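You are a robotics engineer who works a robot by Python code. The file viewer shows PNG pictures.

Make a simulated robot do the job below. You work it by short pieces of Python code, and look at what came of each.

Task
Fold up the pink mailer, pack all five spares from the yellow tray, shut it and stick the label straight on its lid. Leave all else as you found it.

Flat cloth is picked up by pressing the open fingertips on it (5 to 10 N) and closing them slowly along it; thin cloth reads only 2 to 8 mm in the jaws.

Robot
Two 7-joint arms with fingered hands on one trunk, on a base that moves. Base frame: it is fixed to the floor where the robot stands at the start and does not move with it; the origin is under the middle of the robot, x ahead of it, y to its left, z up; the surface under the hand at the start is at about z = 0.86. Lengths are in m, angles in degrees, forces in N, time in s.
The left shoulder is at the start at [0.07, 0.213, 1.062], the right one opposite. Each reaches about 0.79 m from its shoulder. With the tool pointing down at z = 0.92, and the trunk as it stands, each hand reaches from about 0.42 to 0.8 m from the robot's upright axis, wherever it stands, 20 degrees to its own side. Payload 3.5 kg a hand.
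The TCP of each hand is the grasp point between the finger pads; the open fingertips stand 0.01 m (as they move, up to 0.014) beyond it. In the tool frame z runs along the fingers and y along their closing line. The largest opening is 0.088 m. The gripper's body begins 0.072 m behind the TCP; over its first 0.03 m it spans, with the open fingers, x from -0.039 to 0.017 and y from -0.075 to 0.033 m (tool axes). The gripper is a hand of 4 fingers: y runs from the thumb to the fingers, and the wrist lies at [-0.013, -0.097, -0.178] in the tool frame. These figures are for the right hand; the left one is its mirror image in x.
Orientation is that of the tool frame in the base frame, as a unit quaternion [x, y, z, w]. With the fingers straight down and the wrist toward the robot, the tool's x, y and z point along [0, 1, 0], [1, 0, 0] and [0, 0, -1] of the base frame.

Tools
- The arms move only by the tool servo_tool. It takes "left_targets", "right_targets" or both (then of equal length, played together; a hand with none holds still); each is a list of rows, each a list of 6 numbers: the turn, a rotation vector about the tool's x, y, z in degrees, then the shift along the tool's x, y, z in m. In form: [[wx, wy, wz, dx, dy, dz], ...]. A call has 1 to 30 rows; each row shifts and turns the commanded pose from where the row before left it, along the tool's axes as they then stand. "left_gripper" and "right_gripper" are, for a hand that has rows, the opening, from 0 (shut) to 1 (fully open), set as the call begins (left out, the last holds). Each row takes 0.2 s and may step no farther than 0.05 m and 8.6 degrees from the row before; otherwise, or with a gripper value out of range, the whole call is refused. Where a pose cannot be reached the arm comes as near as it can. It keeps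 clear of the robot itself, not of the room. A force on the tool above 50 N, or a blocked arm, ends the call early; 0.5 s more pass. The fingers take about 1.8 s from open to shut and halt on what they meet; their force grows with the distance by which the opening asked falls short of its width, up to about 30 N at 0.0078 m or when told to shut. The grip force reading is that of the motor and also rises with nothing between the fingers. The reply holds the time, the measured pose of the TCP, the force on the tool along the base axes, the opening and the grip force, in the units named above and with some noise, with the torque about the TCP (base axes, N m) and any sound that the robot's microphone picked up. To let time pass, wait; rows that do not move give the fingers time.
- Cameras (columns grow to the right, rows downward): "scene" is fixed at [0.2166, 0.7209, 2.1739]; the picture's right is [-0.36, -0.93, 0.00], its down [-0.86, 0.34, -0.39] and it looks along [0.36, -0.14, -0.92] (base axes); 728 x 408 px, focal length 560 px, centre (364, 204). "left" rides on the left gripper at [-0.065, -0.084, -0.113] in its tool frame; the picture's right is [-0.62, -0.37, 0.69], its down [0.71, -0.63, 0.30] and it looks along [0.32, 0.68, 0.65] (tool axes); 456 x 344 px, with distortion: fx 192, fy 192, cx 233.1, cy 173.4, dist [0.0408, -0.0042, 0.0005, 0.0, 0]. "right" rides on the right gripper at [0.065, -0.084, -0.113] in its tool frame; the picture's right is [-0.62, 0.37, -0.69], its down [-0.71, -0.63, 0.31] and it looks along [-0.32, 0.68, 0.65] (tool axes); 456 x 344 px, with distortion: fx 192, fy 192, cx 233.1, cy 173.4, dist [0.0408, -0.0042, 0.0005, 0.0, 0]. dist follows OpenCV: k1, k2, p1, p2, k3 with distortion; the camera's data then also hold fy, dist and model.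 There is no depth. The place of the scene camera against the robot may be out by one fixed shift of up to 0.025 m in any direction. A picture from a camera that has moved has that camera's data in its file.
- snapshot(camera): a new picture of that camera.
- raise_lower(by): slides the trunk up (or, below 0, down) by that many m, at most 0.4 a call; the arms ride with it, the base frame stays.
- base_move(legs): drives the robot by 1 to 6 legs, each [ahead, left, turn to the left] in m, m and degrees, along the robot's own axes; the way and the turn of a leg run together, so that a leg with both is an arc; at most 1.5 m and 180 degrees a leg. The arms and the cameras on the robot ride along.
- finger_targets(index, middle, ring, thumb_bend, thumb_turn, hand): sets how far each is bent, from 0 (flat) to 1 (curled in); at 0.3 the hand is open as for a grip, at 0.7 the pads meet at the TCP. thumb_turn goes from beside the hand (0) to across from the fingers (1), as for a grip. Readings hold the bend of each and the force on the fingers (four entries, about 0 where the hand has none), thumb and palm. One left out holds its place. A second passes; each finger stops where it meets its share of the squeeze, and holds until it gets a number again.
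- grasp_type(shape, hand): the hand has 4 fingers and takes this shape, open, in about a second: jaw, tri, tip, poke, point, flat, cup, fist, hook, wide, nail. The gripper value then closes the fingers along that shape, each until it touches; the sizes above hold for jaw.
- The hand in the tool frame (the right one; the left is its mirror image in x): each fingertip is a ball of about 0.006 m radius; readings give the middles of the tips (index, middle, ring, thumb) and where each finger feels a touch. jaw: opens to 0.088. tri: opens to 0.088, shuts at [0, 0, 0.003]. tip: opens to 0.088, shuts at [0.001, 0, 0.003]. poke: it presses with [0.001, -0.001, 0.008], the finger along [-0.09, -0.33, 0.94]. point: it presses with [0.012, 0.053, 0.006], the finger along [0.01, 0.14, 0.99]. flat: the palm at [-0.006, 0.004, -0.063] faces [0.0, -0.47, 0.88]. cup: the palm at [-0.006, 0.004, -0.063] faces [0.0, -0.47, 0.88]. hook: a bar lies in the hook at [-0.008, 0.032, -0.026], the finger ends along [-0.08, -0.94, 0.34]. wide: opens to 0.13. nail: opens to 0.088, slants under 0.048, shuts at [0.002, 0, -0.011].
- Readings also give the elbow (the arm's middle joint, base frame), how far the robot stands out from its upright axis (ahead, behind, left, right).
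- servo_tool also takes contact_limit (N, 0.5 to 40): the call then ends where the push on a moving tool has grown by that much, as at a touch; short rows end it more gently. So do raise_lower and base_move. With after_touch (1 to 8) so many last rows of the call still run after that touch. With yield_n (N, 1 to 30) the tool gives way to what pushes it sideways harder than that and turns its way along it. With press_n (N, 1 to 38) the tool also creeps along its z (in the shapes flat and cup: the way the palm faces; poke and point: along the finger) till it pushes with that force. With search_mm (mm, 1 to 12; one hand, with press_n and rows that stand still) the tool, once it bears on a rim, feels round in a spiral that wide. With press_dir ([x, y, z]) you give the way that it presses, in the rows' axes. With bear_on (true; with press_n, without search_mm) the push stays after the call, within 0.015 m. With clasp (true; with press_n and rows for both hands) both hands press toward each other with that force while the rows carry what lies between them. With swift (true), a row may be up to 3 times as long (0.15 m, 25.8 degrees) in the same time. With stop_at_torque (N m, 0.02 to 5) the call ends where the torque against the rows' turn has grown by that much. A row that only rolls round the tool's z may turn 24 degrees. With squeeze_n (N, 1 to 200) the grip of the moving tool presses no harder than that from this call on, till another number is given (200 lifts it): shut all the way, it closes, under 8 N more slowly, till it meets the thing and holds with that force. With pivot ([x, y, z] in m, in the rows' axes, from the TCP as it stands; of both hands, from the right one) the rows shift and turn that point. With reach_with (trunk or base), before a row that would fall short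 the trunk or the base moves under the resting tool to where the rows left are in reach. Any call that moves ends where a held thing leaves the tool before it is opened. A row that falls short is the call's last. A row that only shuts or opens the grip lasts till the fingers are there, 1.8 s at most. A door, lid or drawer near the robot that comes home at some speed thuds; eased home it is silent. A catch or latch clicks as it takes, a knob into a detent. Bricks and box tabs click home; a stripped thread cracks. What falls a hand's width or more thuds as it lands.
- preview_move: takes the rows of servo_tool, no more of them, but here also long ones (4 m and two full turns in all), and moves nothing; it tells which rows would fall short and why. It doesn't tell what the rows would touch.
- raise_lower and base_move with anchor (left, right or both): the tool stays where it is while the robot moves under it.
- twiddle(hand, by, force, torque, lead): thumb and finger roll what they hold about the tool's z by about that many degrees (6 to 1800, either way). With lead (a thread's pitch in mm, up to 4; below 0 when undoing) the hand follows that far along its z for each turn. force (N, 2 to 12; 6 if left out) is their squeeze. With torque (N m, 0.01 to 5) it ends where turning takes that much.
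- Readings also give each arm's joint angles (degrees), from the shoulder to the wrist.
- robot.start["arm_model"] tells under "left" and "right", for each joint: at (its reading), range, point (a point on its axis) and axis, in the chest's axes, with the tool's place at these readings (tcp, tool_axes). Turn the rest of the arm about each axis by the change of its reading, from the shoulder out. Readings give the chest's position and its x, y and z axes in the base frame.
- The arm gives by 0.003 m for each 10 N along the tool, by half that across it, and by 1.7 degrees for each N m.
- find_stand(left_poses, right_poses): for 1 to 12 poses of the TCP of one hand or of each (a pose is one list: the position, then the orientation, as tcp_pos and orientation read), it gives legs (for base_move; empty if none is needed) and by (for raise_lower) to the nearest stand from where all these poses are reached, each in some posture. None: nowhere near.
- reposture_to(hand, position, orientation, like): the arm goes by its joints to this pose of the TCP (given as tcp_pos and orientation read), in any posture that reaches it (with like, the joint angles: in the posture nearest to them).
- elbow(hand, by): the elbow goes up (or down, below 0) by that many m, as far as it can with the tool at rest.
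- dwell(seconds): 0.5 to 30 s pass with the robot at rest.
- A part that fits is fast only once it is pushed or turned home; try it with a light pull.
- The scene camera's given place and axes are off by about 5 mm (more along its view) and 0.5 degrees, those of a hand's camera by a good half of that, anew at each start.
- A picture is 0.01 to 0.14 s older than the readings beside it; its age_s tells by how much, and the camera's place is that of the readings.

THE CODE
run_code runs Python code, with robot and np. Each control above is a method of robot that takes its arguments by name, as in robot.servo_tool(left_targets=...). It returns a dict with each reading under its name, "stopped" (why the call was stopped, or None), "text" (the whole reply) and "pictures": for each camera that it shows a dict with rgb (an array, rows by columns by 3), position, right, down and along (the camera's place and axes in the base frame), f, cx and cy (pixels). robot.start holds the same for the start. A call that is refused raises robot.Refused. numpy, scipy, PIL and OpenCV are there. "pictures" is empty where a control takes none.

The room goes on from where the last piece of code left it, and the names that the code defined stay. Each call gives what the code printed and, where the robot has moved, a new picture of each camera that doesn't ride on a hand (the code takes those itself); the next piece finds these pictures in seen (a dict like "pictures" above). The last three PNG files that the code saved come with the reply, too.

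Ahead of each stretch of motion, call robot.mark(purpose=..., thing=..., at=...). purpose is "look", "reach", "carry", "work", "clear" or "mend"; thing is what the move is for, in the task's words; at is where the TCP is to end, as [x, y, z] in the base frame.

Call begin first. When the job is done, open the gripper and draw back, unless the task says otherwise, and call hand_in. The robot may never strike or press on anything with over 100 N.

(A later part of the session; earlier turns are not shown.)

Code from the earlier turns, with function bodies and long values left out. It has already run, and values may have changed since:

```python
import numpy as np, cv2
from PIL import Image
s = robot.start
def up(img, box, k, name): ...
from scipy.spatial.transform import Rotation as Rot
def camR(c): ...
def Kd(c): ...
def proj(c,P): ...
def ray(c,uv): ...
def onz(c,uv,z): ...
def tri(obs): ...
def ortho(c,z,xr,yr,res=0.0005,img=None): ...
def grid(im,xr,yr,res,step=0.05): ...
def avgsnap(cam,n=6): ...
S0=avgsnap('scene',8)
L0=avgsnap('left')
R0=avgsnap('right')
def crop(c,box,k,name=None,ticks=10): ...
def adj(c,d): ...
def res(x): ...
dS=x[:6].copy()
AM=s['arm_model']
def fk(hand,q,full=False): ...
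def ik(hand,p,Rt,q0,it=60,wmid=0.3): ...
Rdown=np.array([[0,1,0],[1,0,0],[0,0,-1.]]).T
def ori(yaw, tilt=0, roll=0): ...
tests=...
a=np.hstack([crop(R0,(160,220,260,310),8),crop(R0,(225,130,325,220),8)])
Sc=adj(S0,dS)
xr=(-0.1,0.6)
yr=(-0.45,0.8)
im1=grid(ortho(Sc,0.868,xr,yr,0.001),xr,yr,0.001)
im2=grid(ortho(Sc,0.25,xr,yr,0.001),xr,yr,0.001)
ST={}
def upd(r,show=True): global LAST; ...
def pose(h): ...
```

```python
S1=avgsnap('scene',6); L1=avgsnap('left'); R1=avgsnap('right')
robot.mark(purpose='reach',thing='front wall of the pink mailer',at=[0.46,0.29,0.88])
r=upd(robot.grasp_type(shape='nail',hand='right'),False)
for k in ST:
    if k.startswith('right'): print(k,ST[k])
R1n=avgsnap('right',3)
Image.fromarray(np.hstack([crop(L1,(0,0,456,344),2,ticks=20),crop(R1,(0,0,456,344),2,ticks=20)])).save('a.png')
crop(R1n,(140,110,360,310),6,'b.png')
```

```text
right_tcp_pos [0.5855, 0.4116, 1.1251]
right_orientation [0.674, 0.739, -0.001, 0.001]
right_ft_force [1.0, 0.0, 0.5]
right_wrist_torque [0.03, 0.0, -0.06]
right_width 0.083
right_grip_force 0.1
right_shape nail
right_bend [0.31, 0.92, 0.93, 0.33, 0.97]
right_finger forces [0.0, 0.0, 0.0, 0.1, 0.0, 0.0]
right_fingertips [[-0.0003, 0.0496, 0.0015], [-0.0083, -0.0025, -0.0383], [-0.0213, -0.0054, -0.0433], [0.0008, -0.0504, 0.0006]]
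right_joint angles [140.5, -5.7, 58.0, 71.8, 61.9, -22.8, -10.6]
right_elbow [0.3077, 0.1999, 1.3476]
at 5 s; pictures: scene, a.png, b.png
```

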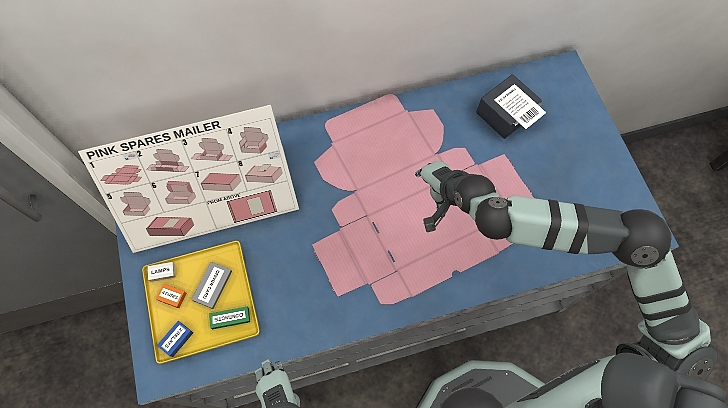

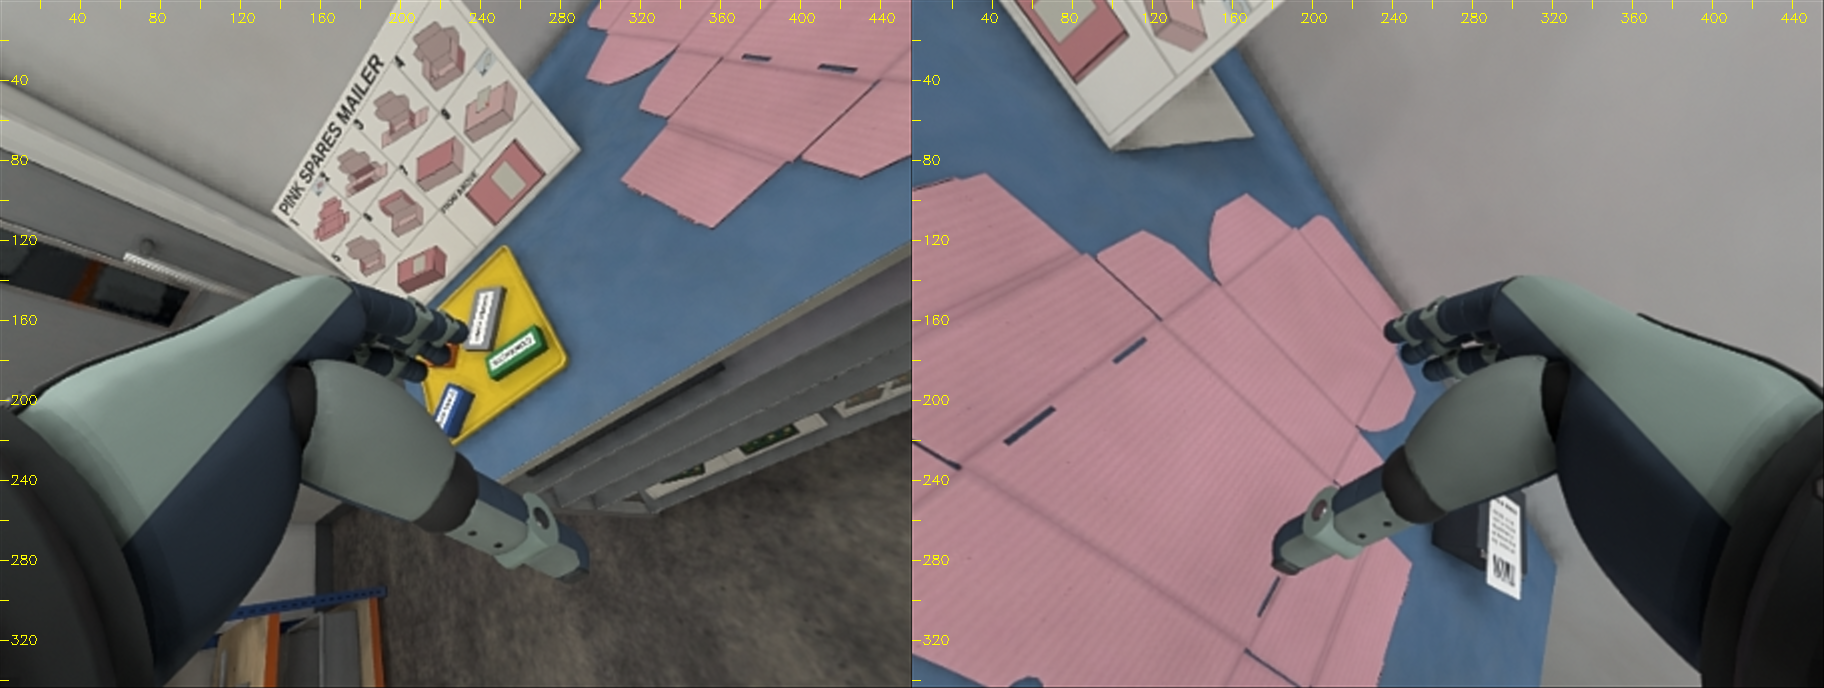

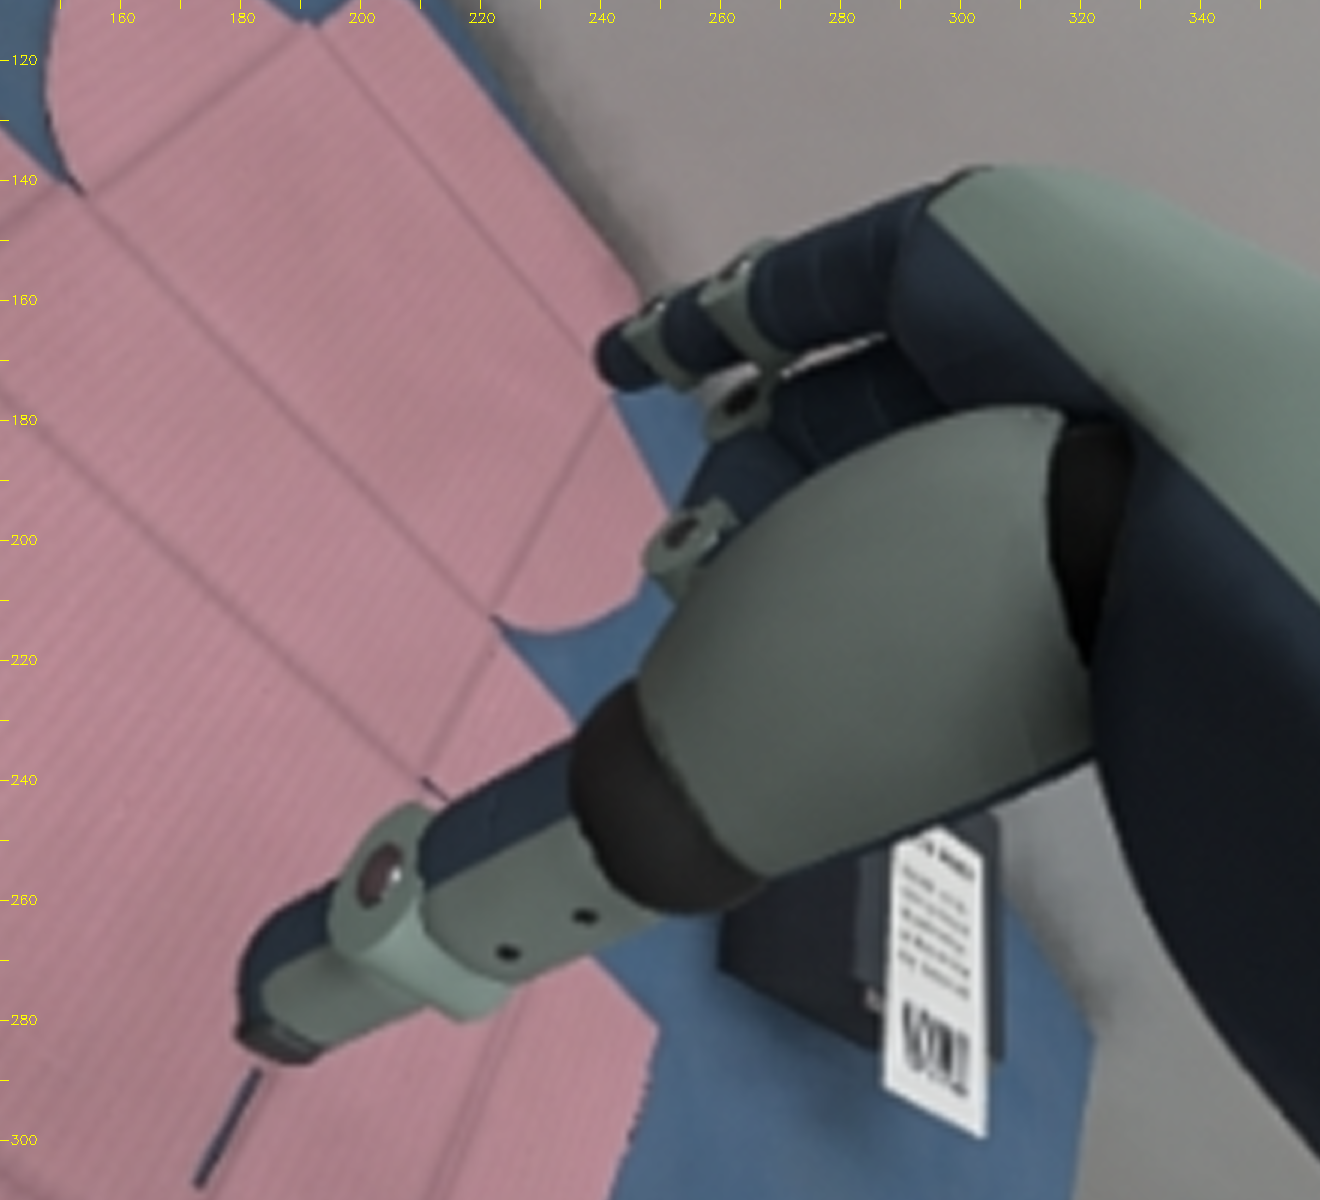

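```python
BO=np.array([0.6078,0.380,0.8704]); BYAW=5.13
def RB(): return Rot.from_euler('z',BYAW,degrees=True).as_matrix()
def B(p): return BO+np.asarray(p,float)/1000@RB().T
def iB(p): return (np.asarray(p,float)-BO)@RB()*1000
def O(yaw,tilt=0,roll=0): return RB()@ori(yaw,tilt,roll)
def rot_about(P,pt,ax,deg):
    return (np.asarray(P,float)-pt)@Rot.from_rotvec(np.array(ax,float)*np.radians(deg)).as_matrix().T+pt
def model(a={}):
    g=lambda k:a.get(k,0); out={}
    def poly(l): return np.array([[x,y,0] for x,y in l],float)
    out['base']=poly([(-80.5,-123),(80.5,-123),(80.5,123),(-80.5,123)])
    F=lambda P:rot_about(P,np.array([-80.5,0,0]),[0,1,0],g('F')); K=lambda P:rot_about(P,np.array([80.5,0,0]),[0,-1,0],g('K'))
    Ld=lambda P:K(rot_about(P,np.array([154.5,0,0]),[0,-1,0],g('lid')))
    out['F']=F(poly([(-80.5,-121),(-153.2,-121),(-153.2,-11.5),(-142,0),(-153.2,11.5),(-153.2,121),(-80.5,121)]))
    out['K']=K(poly([(80.5,-121),(154.5,-121),(154.5,121),(80.5,121)]))
    out['lid']=Ld(poly([(154.5,-115),(305,-115),(305,115),(154.5,115)]))
    out['T']=Ld(rot_about(poly([(305,-110),(360,-110),(372,-98),(372,98),(360,110),(305,110)]),np.array([305,0,0]),[0,-1,0],g('T')))
    for n,sg in (('L',1),('R',-1)):
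        m=np.array([1,sg,1]); rx=lambda P,v,d:rot_about(P,np.array([0,v,0]),[1,0,0],d)
        out['eF'+n]=F(rx(poly([(-82,121),(-82,196),(-134,196),(-148.5,170.5),(-151,121)]),121,g('eF'+n))*m)
        out['eK'+n]=K(rx(poly([(82,121),(82,196),(134,196),(148,170.5),(151,121)]),121,g('eK'+n))*m)
        out['d'+n]=Ld(rx(poly([(156,115),(168,139),(190,162),(219.5,179),(275.5,179),(301,115)]),115,g('d'+n))*m)
        S=lambda P:rx(P,124,g('S'+n))
        out['S'+n]=S(poly([(-80.5,124),(-80.5,199),(80.5,199),(80.5,124)]))*m
        out['p'+n]=S(rx(poly([(-77,199),(-77,206),(77,206),(77,199)]),199,g('p'+n)))*m
        out['I'+n]=S(rx(rx(poly([(-77,206),(-72.5,277.6),(72.5,277.6),(77,206)]),206,g('I'+n)),199,g('p'+n)))*m
        for j,u0 in enumerate((25.4,-57.8)): out['slot%s%d'%(n,j)]=poly([(u0,116.3),(u0+32.4,116.3),(u0+32.4,120.3),(u0,120.3)])*m
    return out
def overlay(c,box,k,a={},name=None,extra=[],only=None):
    im=crop(c,box,k,ticks=10 if k>=4 else 20)
    for n,Pp in model(a).items():
        if only and n not in only: continue
        Q=np.vstack([np.linspace(Pp[i],Pp[(i+1)%len(Pp)],8) for i in range(len(Pp))])
        uv=(proj(c,B(Q))-box[:2])*k
        for p0,p1 in zip(uv[:-1],uv[1:]):
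            if abs(p0).max()<5000 and abs(p1).max()<5000: cv2.line(im,tuple(np.round(p0*8).astype(int)),tuple(np.round(p1*8).astype(int)),(0,255,0),1,cv2.LINE_AA,3)
    for p in extra:
        uv=(proj(c,p)[0]-box[:2])*k; cv2.circle(im,tuple(np.round(uv).astype(int)),4,(255,255,0),1)
    if name: Image.fromarray(im).save(name)
    return im
overlay(R1,(0,70,270,344),5,name='a.png'); overlay(L1,(270,0,456,130),7,name='b.png'); overlay(adj(S0,dS),(300,85,550,315),5,name='c.png')
from scipy.spatial.transform import Slerp
def rows_from(p0,R0,poses):
    rows=[]
    for p,Rm in poses:
        rows.append(list(np.degrees(Rot.from_matrix(R0.T@Rm).as_rotvec()))+list(R0.T@(p-p0))); p0,R0=p,Rm
    return [[float(x) for x in r] for r in rows]
def path(p0,R0,wps,n=None,vs=0.03,ws=6.5,smooth=True):
    Ps=np.array([p0]+[w[0] for w in wps]); Rs=Rot.from_matrix([R0]+[w[1] for w in wps])
    d=np.maximum(np.linalg.norm(np.diff(Ps,axis=0),axis=1)/vs,np.degrees((Rs[:-1].inv()*Rs[1:]).magnitude())/ws)+1e-6
    T=np.r_[0,np.cumsum(d)]
    if n is None: n=int(np.ceil(T[-1]))+(1 if smooth and T[-1]>3 else 0)
    n=max(n,1); w=np.ones(n)
    if smooth and n>4: w[0]=w[-1]=0.5
    t=np.clip(np.cumsum(w)/w.sum()*T[-1],0,T[-1]); sl=Slerp(T,Rs)(t).as_matrix()
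    return [(np.array([np.interp(x,T,Ps[:,i]) for i in range(3)]),sl[j]) for j,x in enumerate(t)]
def brief(r):
    print('t',r['time'],'stopped:',r['stopped'])
    for h in ('left','right'):
        p,Rm=pose(h)
        print(' ',h,'B',np.round(iB(p),1),'F(box)',np.round(np.array(ST[h+'_ft_force'])@RB(),1),'w',ST[h+'_width'],'g',ST[h+'_grip_force'],'ff',ST[h+'_finger forces'],'q',np.round(ST[h+'_joint angles']))
    known=('time','left_','right_','trunk','robot x','stands','chest')
    for ln in r['text'].split('\n'):
        if not ln.startswith(known): print('  >',ln)
def mk(left=None,right=None,n=None,vs=0.03,ws=6.5,smooth=True):
    W={h:w for h,w in (('left',left),('right',right)) if w}
    if n is None: n=max(len(path(*pose(h),w,None,vs,ws,smooth)) for h,w in W.items())
    return {h+'_targets':rows_from(*pose(h),path(*pose(h),w,n,vs,ws,smooth)) for h,w in W.items()}
def go(left=None,right=None,n=None,vs=0.03,ws=6.5,smooth=True,**kw):
    r=upd(robot.servo_tool(**mk(left,right,n,vs,ws,smooth),**kw),False); brief(r); return r
def pv(left=None,right=None,n=None,vs=0.03,ws=6.5):
    a=mk(left,right,n,vs,ws); print('rows',len(list(a.values())[0])); print(robot.preview_move(**a)['text'])
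def tips(h):
    p,Rm=pose(h); return iB(p+np.array(ST[h+'_fingertips'])@Rm.T)
Lw=[(B([-60,200,130]),O(-55)),(B([-5,30,30]),O(-80))]
Rw=[(B([-150,-85,45]),O(5,20))]
pv(Lw,Rw)
```

```text
rows 20
every row is in reach
left fingertips at the last pose, as now bent (base frame): [[0.607, 0.36, 0.9], [0.621, 0.362, 0.899], [0.634, 0.366, 0.902], [0.586, 0.456, 0.901]]
right fingertips at the last pose, as now bent (base frame): [[0.511, 0.29, 0.93], [0.451, 0.271, 0.95], [0.45, 0.258, 0.954], [0.419, 0.274, 0.898]]
at 5 s; pictures: scene, a.png, b.png, c.png
```

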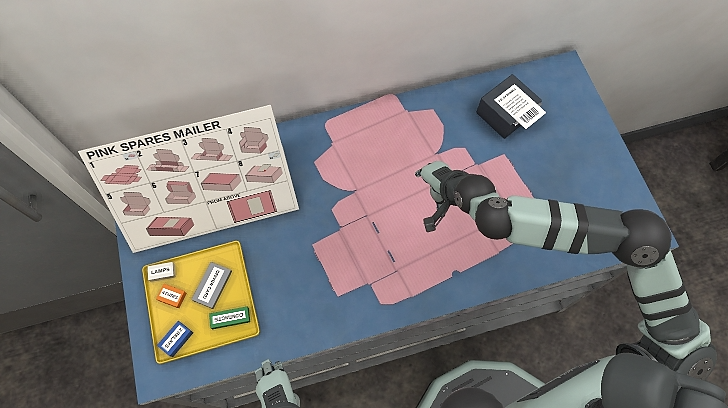

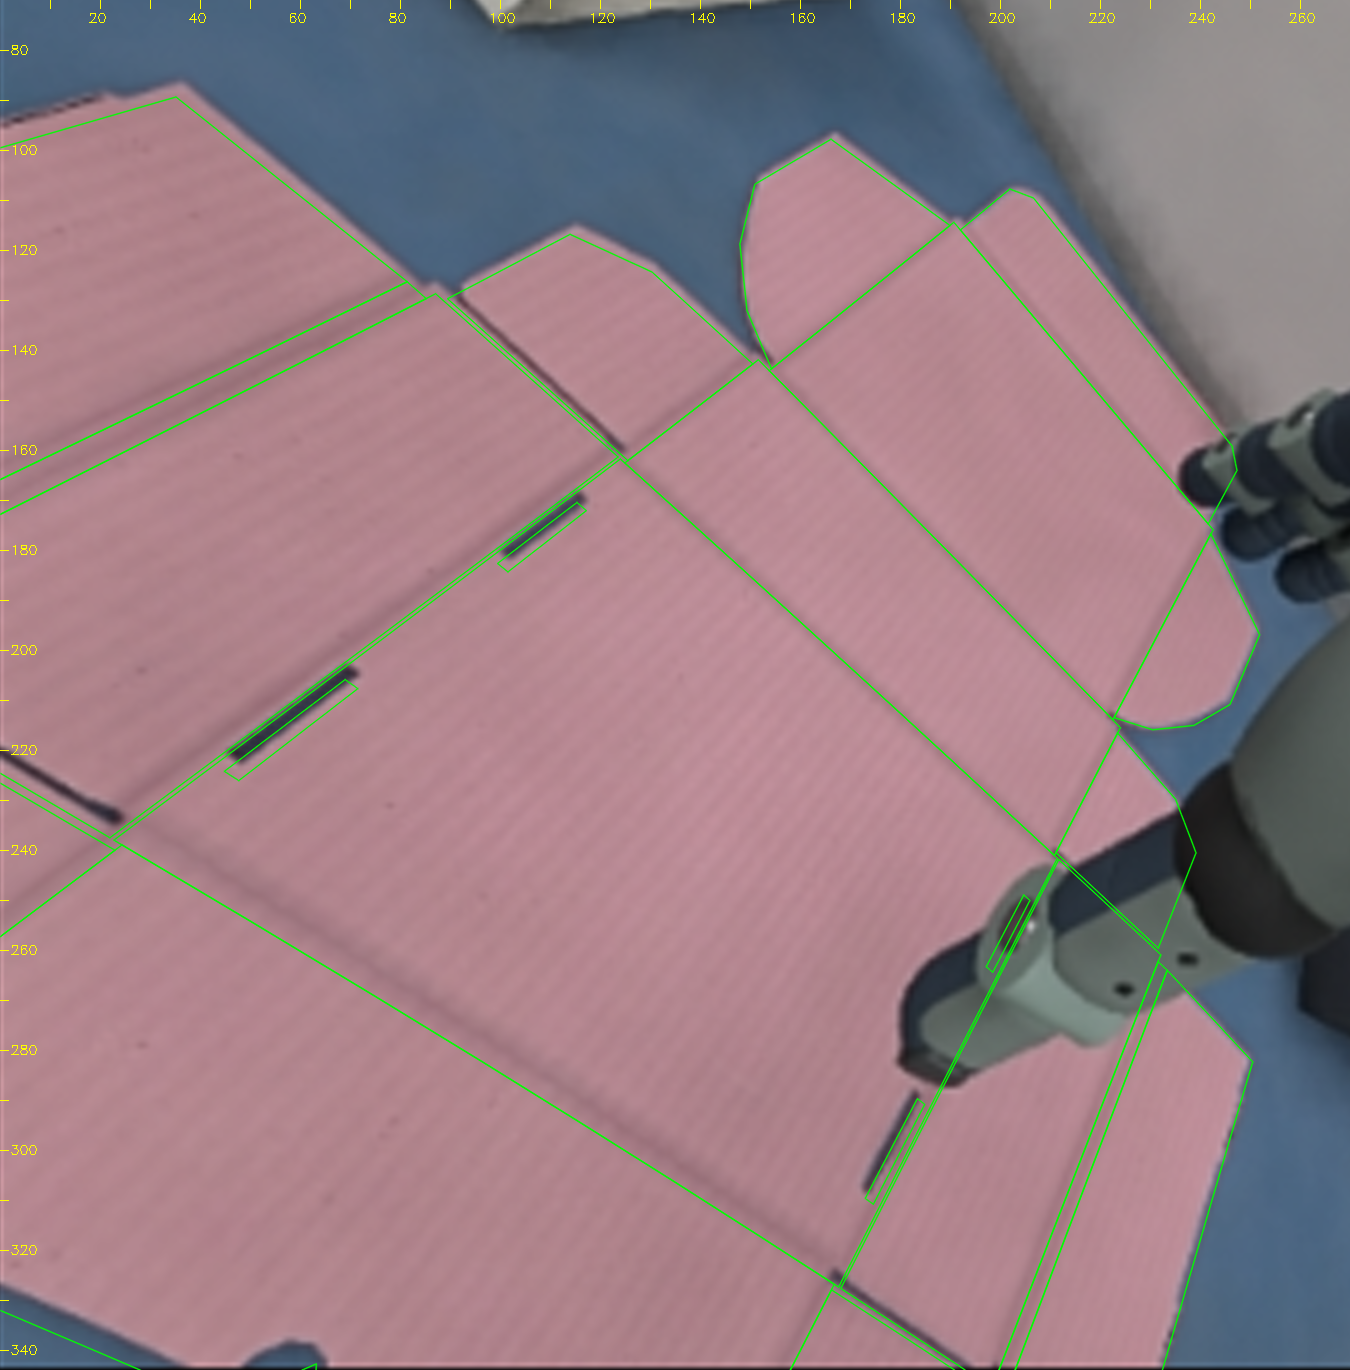

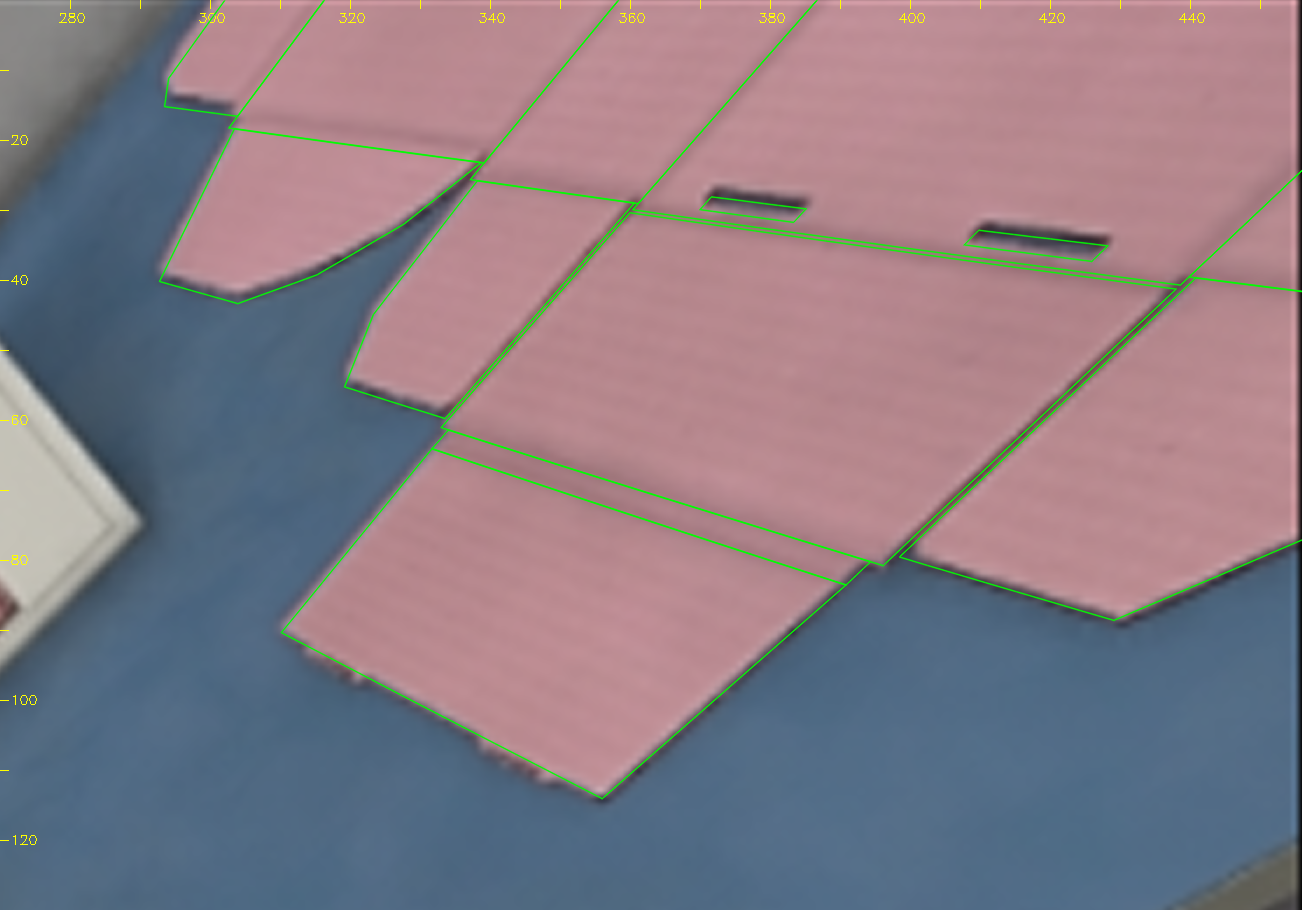

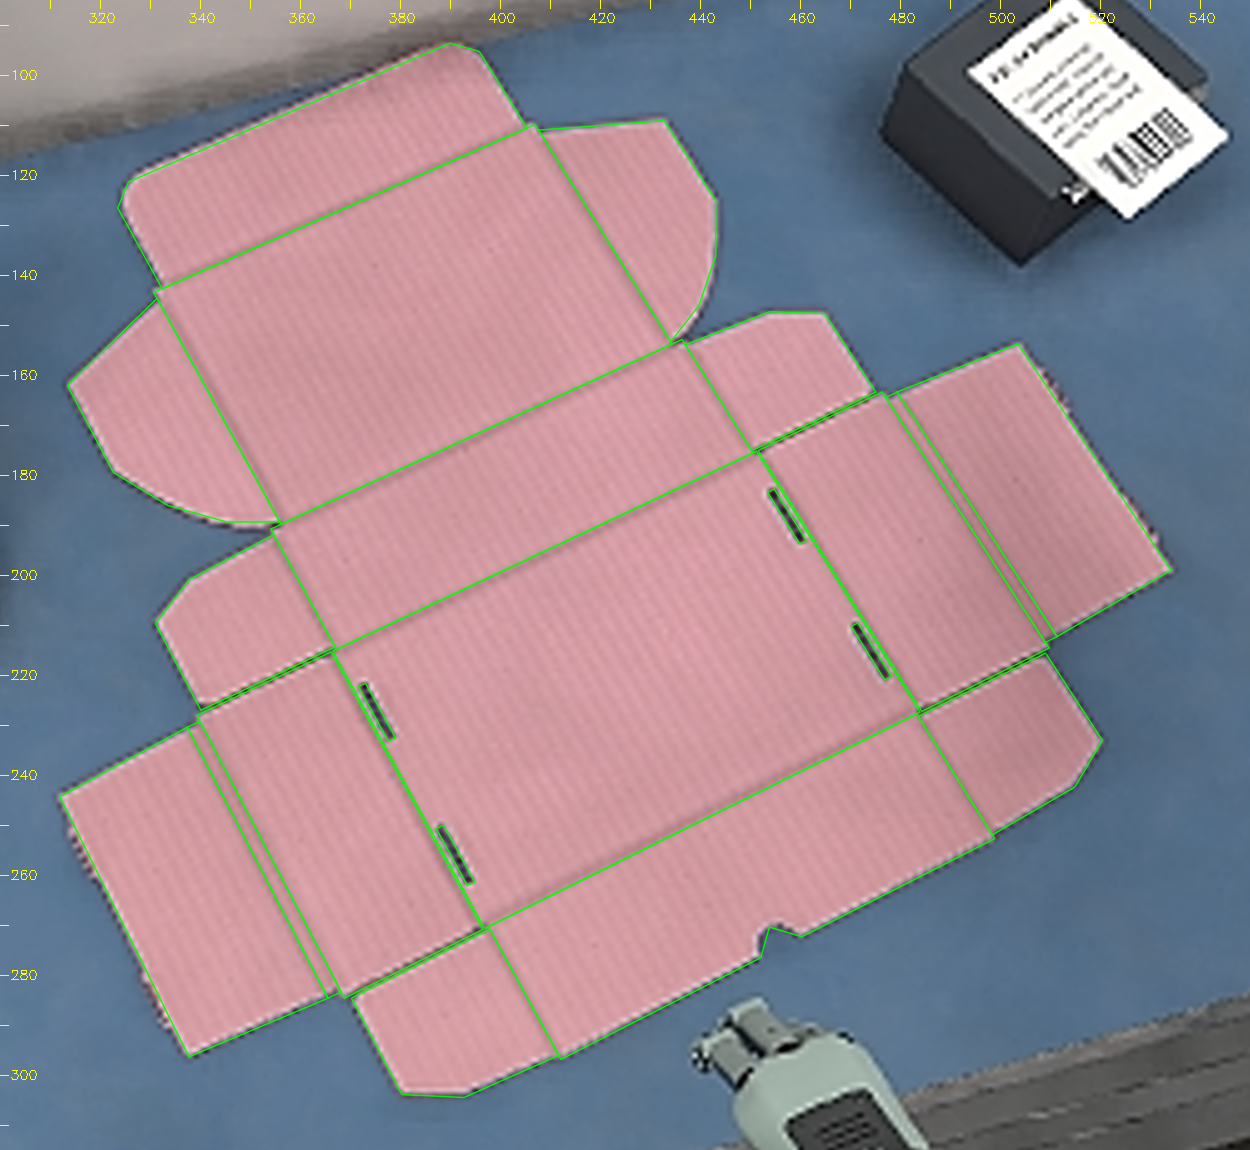

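```python
robot.mark(purpose='reach',thing='pink mailer: base panel and front wall edge',at=list(B([-5,30,10])))
upd(robot.grasp_type(shape='poke',hand='left'),False)
Lw=[(B([-60,200,130]),O(-55)),(B([-5,30,28]),O(-80))]
Rw=[(B([-155,-85,40]),O(5,20))]
r=go(Lw,Rw,right_gripper=0.42)
print(ST['left_fingertips'],ST['right_fingertips']); print(tips('left'),tips('right'))
for h,w in (('left',Lw),('right',Rw)): print(np.degrees(Rot.from_matrix(w[-1][1].T@pose(h)[1]).as_rotvec()))
def hands(k=2,name='h.png',n=2):
    global Lc,Rc
    Lc=avgsnap('left',n); Rc=avgsnap('right',n)
    Image.fromarray(np.hstack([crop(Lc,(0,0,456,344),k,ticks=20),crop(Rc,(0,0,456,344),k,ticks=20)])).save(name)
hands()
overlay(Rc,(130,130,330,300),7,name='b.png')
```

```text
t 12.2 stopped: None
  left B [-4.5 29.3 29.8] F(box) [-0.4 -0.4  0.3] w 0.0001 g 0.2 ff [0.0, 0.1, 0.0, 0.0, 0.1, 0.1] q [114. -13. -17.  61. -62. -20. -32.]
  right B [-156.3  -84.5   41.2] F(box) [-0.4  0.1 -0.4] w 0.0377 g 0.1 ff [0.0, 0.1, 0.1, 0.1, 0.1, 0.0] q [130. -11.  40. 144.  72.  50.  61.]
  > left joints allow a turn about the tool's z of: [20.0, -20.0]
  > right joints allow a turn about the tool's z of: [10.0, 0.0]
[[-0.0022, 0.0009, 0.0028], [0.0068, -0.0038, -0.0394], [0.0214, -0.0056, -0.0459], [-0.0052, -0.0031, -0.0346]] [[0.0002, 0.0238, -0.011], [-0.008, -0.0029, -0.0391], [-0.0213, -0.0056, -0.0461], [-0.0003, -0.0256, -0.012]]
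[[ -6.5055  28.044   27.0024]
 [  1.5333  34.326   69.1906]
 [ 15.595   38.6577  75.6832]
 [-10.1603  31.5342  64.3952]] [[-137.6144  -82.6582   59.5267]
 [-171.3452  -93.7897   77.0783]
 [-175.0732 -107.4594   82.7723]
 [-184.2885  -87.175    43.9467]]
[-0.1136 -0.0151 -0.0441]
[ 0.4601 -0.0289  0.0786]
at 12 s; pictures: scene, h.png, b.png
```

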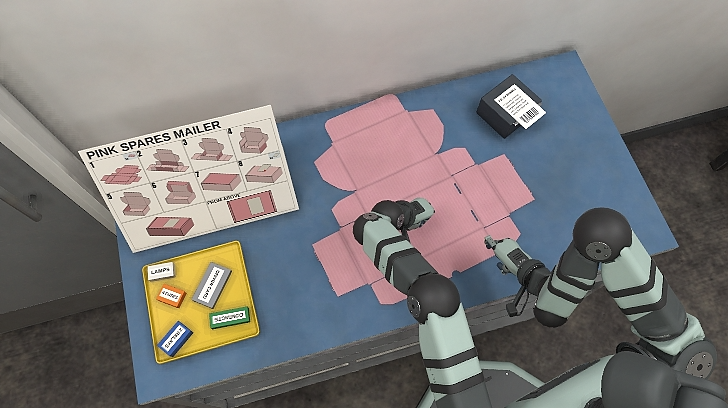

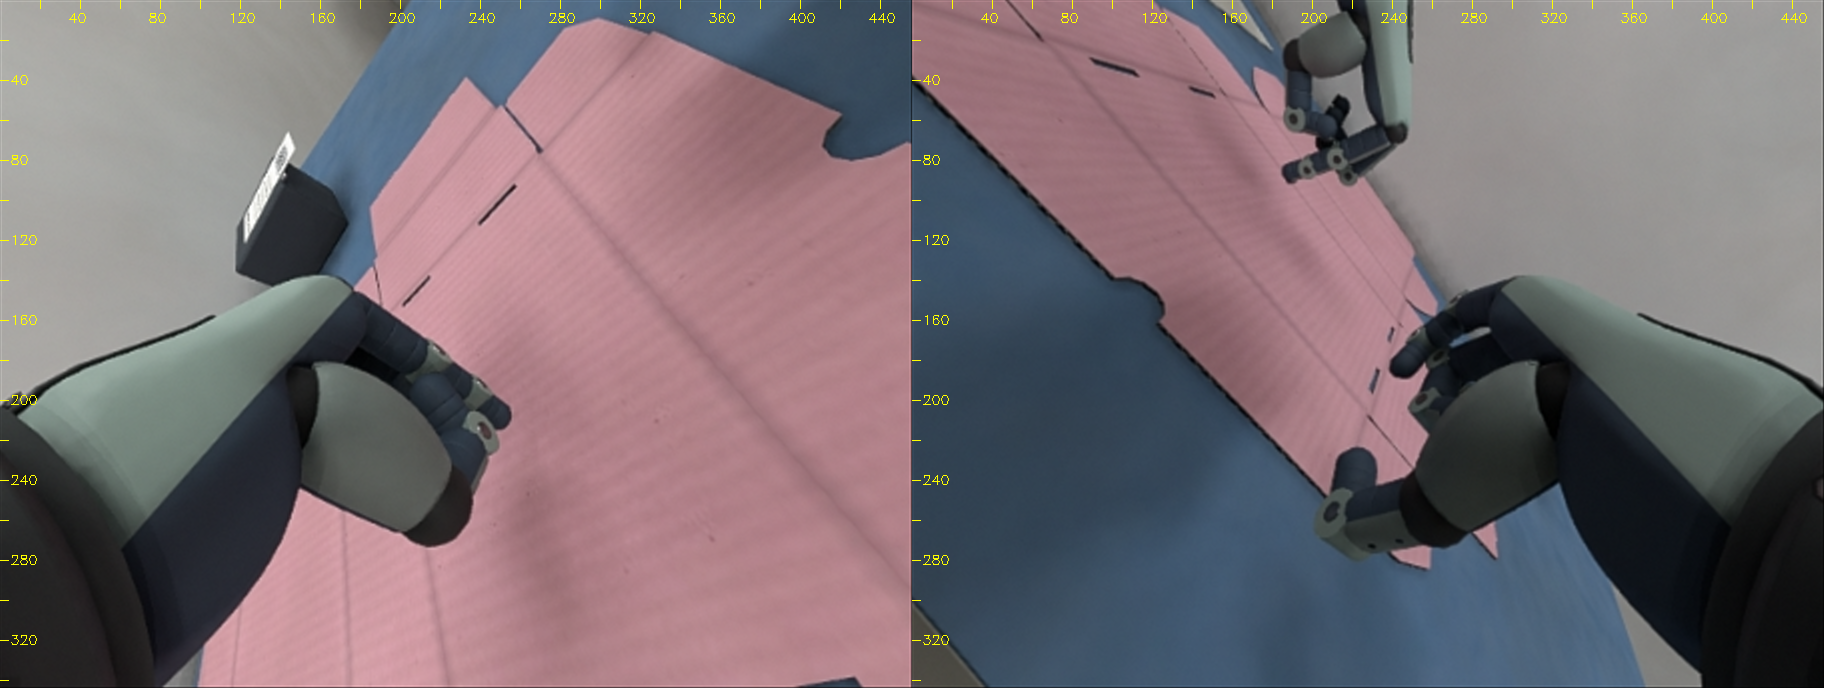

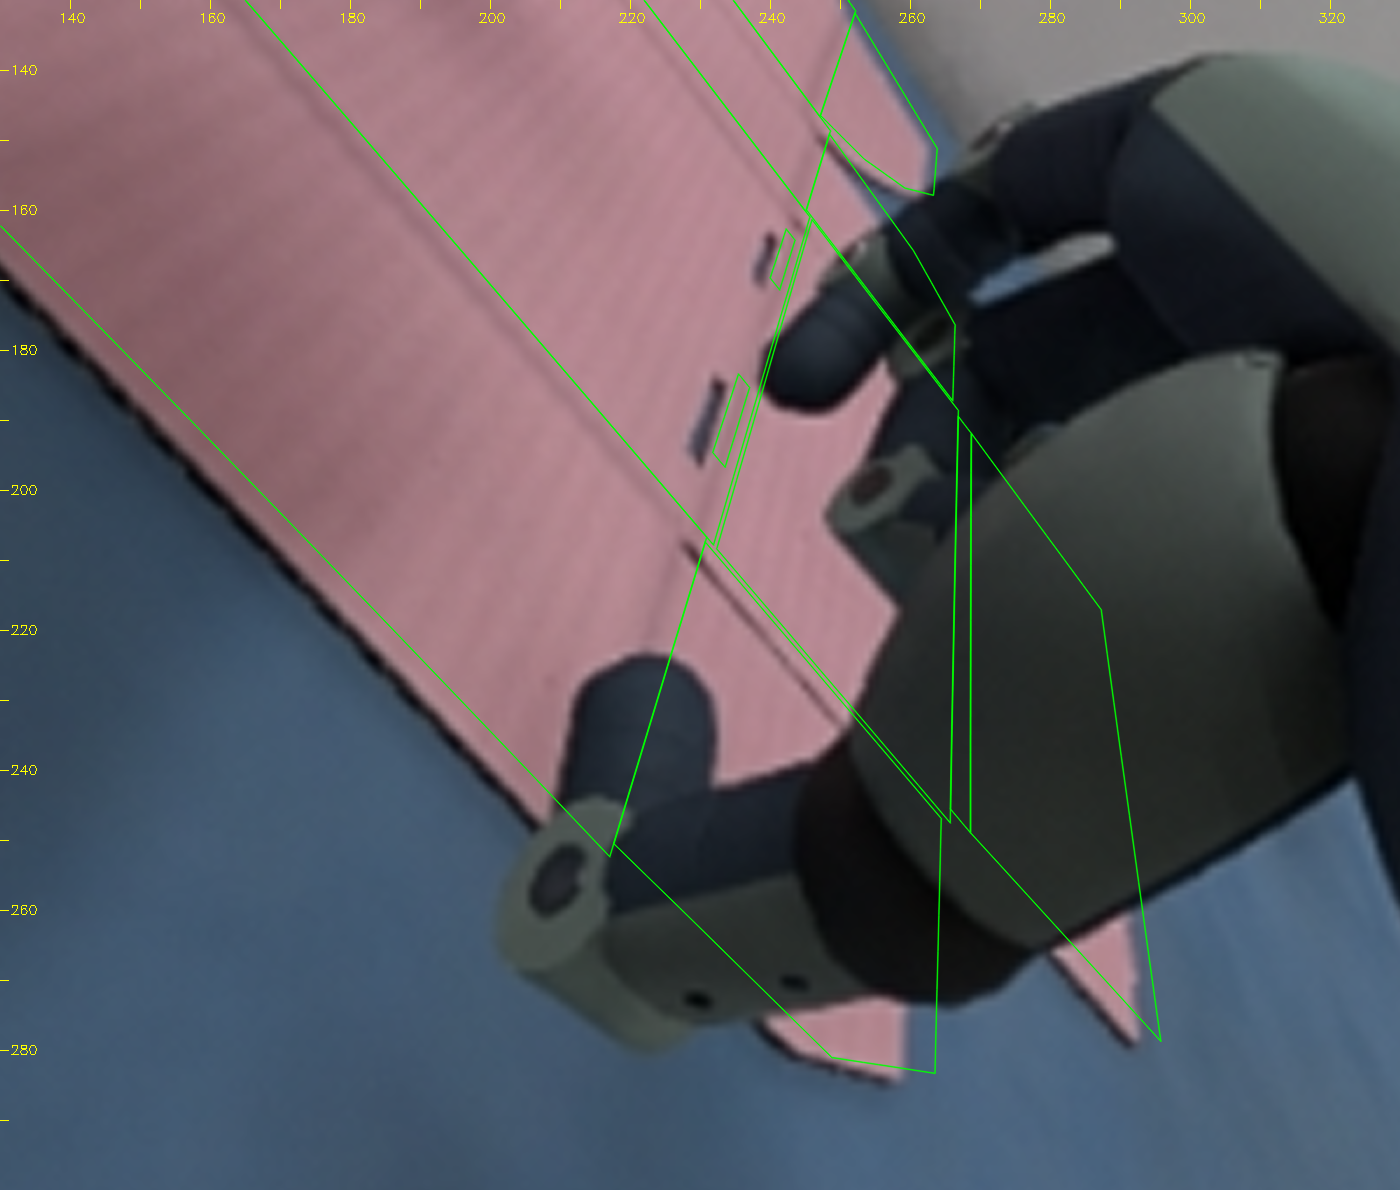

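```python
def toolcam(h):
    sg=1 if h=='right' else -1
    c=dict(Rc if h=='right' else Lc); p,Rm=pose(h)
    c['position']=(np.array(c['position'])-p)@Rm
    for k in('right','down','along'): c[k]=np.array(c[k])@Rm
    return c
tc=toolcam('right'); print(tc['position'],tc['right'],tc['down'],tc['along'])
def onx(c,uv,x):
    v=ray(c,uv)[0]; o=np.array(c['position']); return (o+v*(x-o[0])/v[0])*1000
print('tips proj',proj(tc,ST['right_fingertips']), proj(tc,[[0.0008,-0.0504,0.0006],[-0.0003,0.0496,0.0015]]))
for xx in (0.006,0.007,0.008):
    print('IP now',onx(tc,(209.5,255.7),xx),'IP open',onx(tc,(202.8,256.2),xx))
print('nail open',onx(tc,(179.7,282),0.004),onx(tc,(190,287.5),-0.003),onx(tc,(184,286),0.0008))
a=crop(Rc,(190,210,250,290),12); b=crop(R1n,(170,230,230,310),12)
Image.fromarray(np.hstack([a,b])).save('a.png')
crop(Rc,(170,0,270,110),10,'b.png')
```

```text
[ 0.0653 -0.0853 -0.1116] [-0.6187  0.368  -0.6941] [-0.715  -0.6298  0.3033] [-0.3255  0.684   0.6528]
tips proj [[245.7679 183.3421]
 [271.4584 207.4021]
 [290.8536 222.0866]
 [223.2094 233.3286]] [[191.848  269.1366]
 [245.1653 169.5673]]
IP now [  6.     -45.5258 -18.7756] IP open [  6.     -45.6397 -12.6186]
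IP now [  7.     -46.1963 -20.3393] IP open [  7.     -46.3082 -14.2861]
IP now [  8.     -46.8668 -21.903 ] IP open [  8.     -46.9768 -15.9536]
nail open [  4.     -59.5629   0.4171] [ -3.     -58.9178  -0.8247] [  0.8    -60.041   -0.4683]
at 12 s; pictures: a.png, b.png
```

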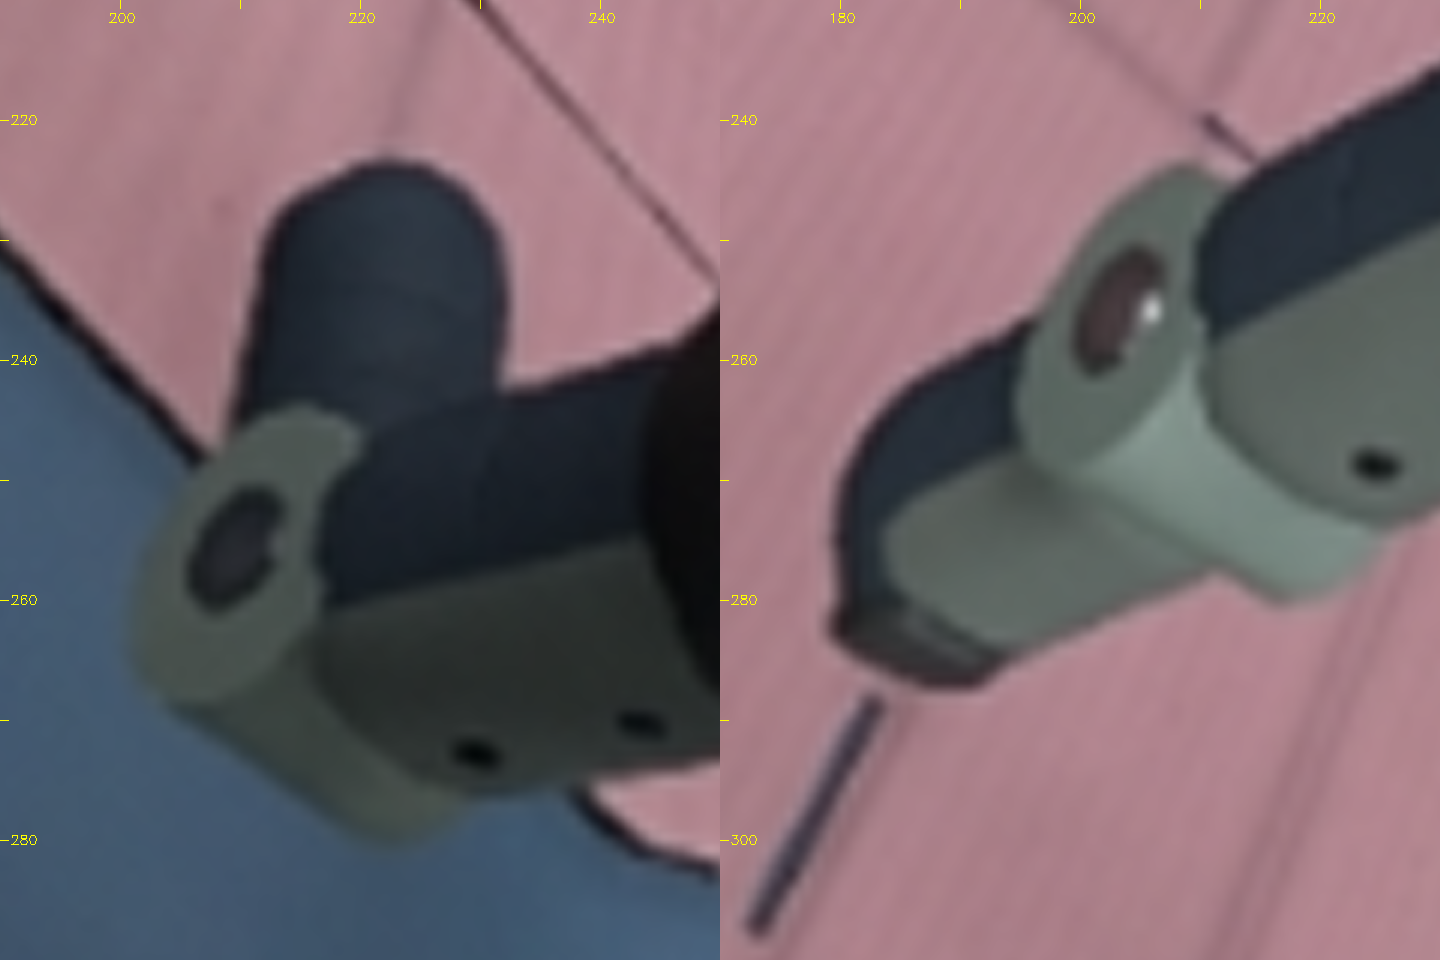

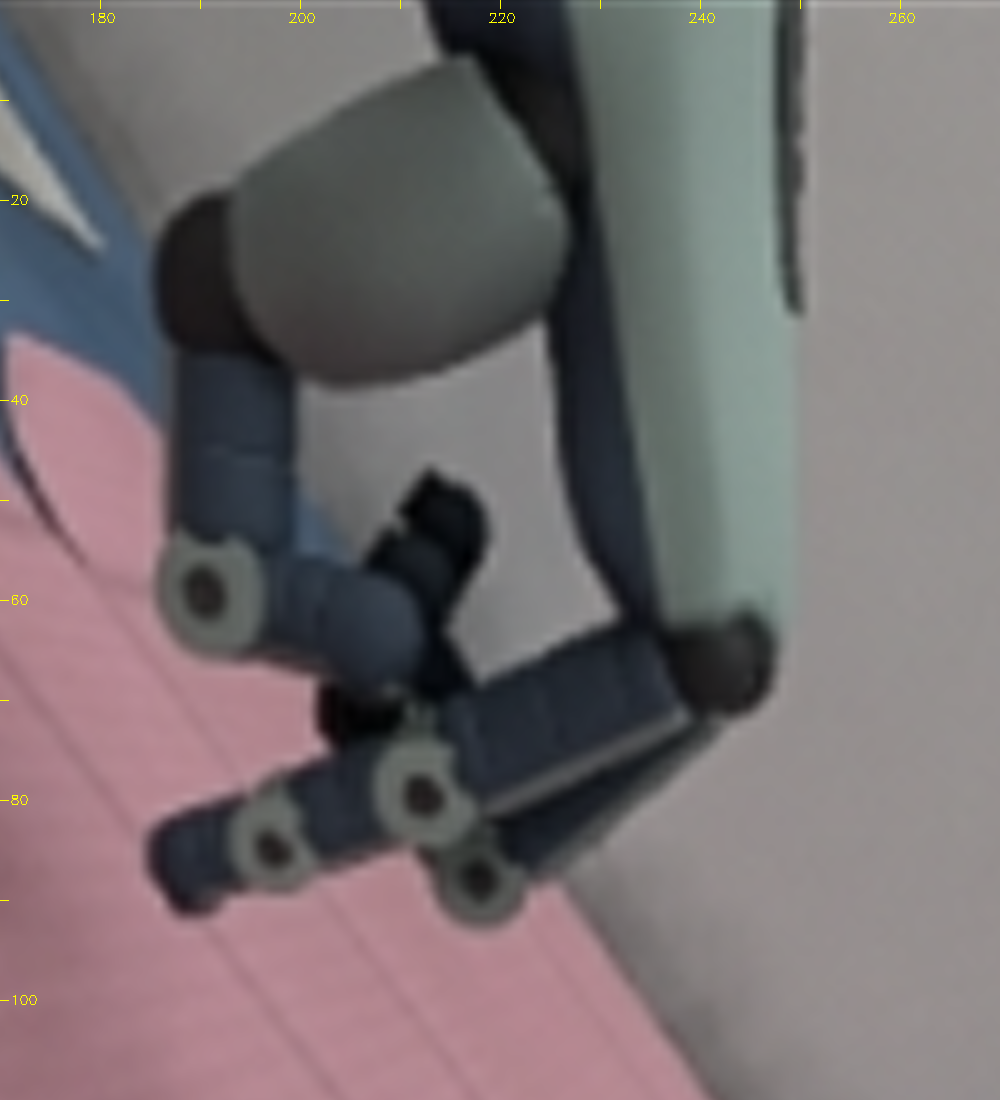

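```python
TH=np.array([-0.0003,-0.0256,-0.012])
def at_tip(pB,Rm,tip=None): 
    tip=TH if tip is None else np.array(tip)
    return (B(pB)-Rm@tip,Rm)
def down(h): return [float(x) for x in pose(h)[1].T@np.array([0,0,-1.])]
r=go([(B([-5,30,12]),O(-80))],[at_tip([-172,-85,14],O(3,5))],n=5)
robot.mark(purpose='work',thing='hold the base panel of the pink mailer down',at=list(B([-5,30,6])))
r=upd(robot.servo_tool(left_targets=[[0]*6]*5,press_n=10,press_dir=down('left'),bear_on=True),False); brief(r)
print(tips('left')[0],tips('right'))
hands()
```

```text
t 13.7 stopped: None
  left B [-5.2 28.8 12.4] F(box) [0.1 0.8 0.7] w 0.0001 g 0.1 ff [0.1, 0.0, 0.1, 0.1, 0.0, 0.0] q [112. -13. -18.  61. -61. -18. -34.]
  right B [-146.   -84.9    3.7] F(box) [-0.6 -0.7 -0.1] w 0.0377 g 0.0 ff [0.1, 0.0, 0.1, 0.1, 0.0, 0.0] q [126.   7.  43. 133.  53.  37.  24.]
  > left joints allow a turn about the tool's z of: [20.0, -20.0]
  > right joints allow a turn about the tool's z of: [200.0, -190.0]
t 15.2 stopped: None
  left B [-4.5 27.3  0.3] F(box) [-0.4 -1.1  9.5] w 0.0001 g 0.0 ff [9.9, 0.0, 0.0, 0.1, 0.0, 0.1] q [110. -13. -17.  60. -60. -18. -34.]
  right B [-146.7  -85.3    3.7] F(box) [-0.3 -0.5  0.2] w 0.0377 g 0.0 ff [0.0, 0.0, 0.0, 0.0, 0.0, 0.1] q [126.   7.  42. 133.  53.  37.  24.]
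  > left joints allow a turn about the tool's z of: [20.0, -20.0]
[-6.6856 28.9426 -1.319 ] [[-124.0552  -83.8972   16.8108]
 [-152.7117  -93.6237   42.3831]
 [-155.3185 -107.0769   49.1207]
 [-173.2451  -87.0372   13.3316]]
at 15 s; pictures: scene, h.png
```

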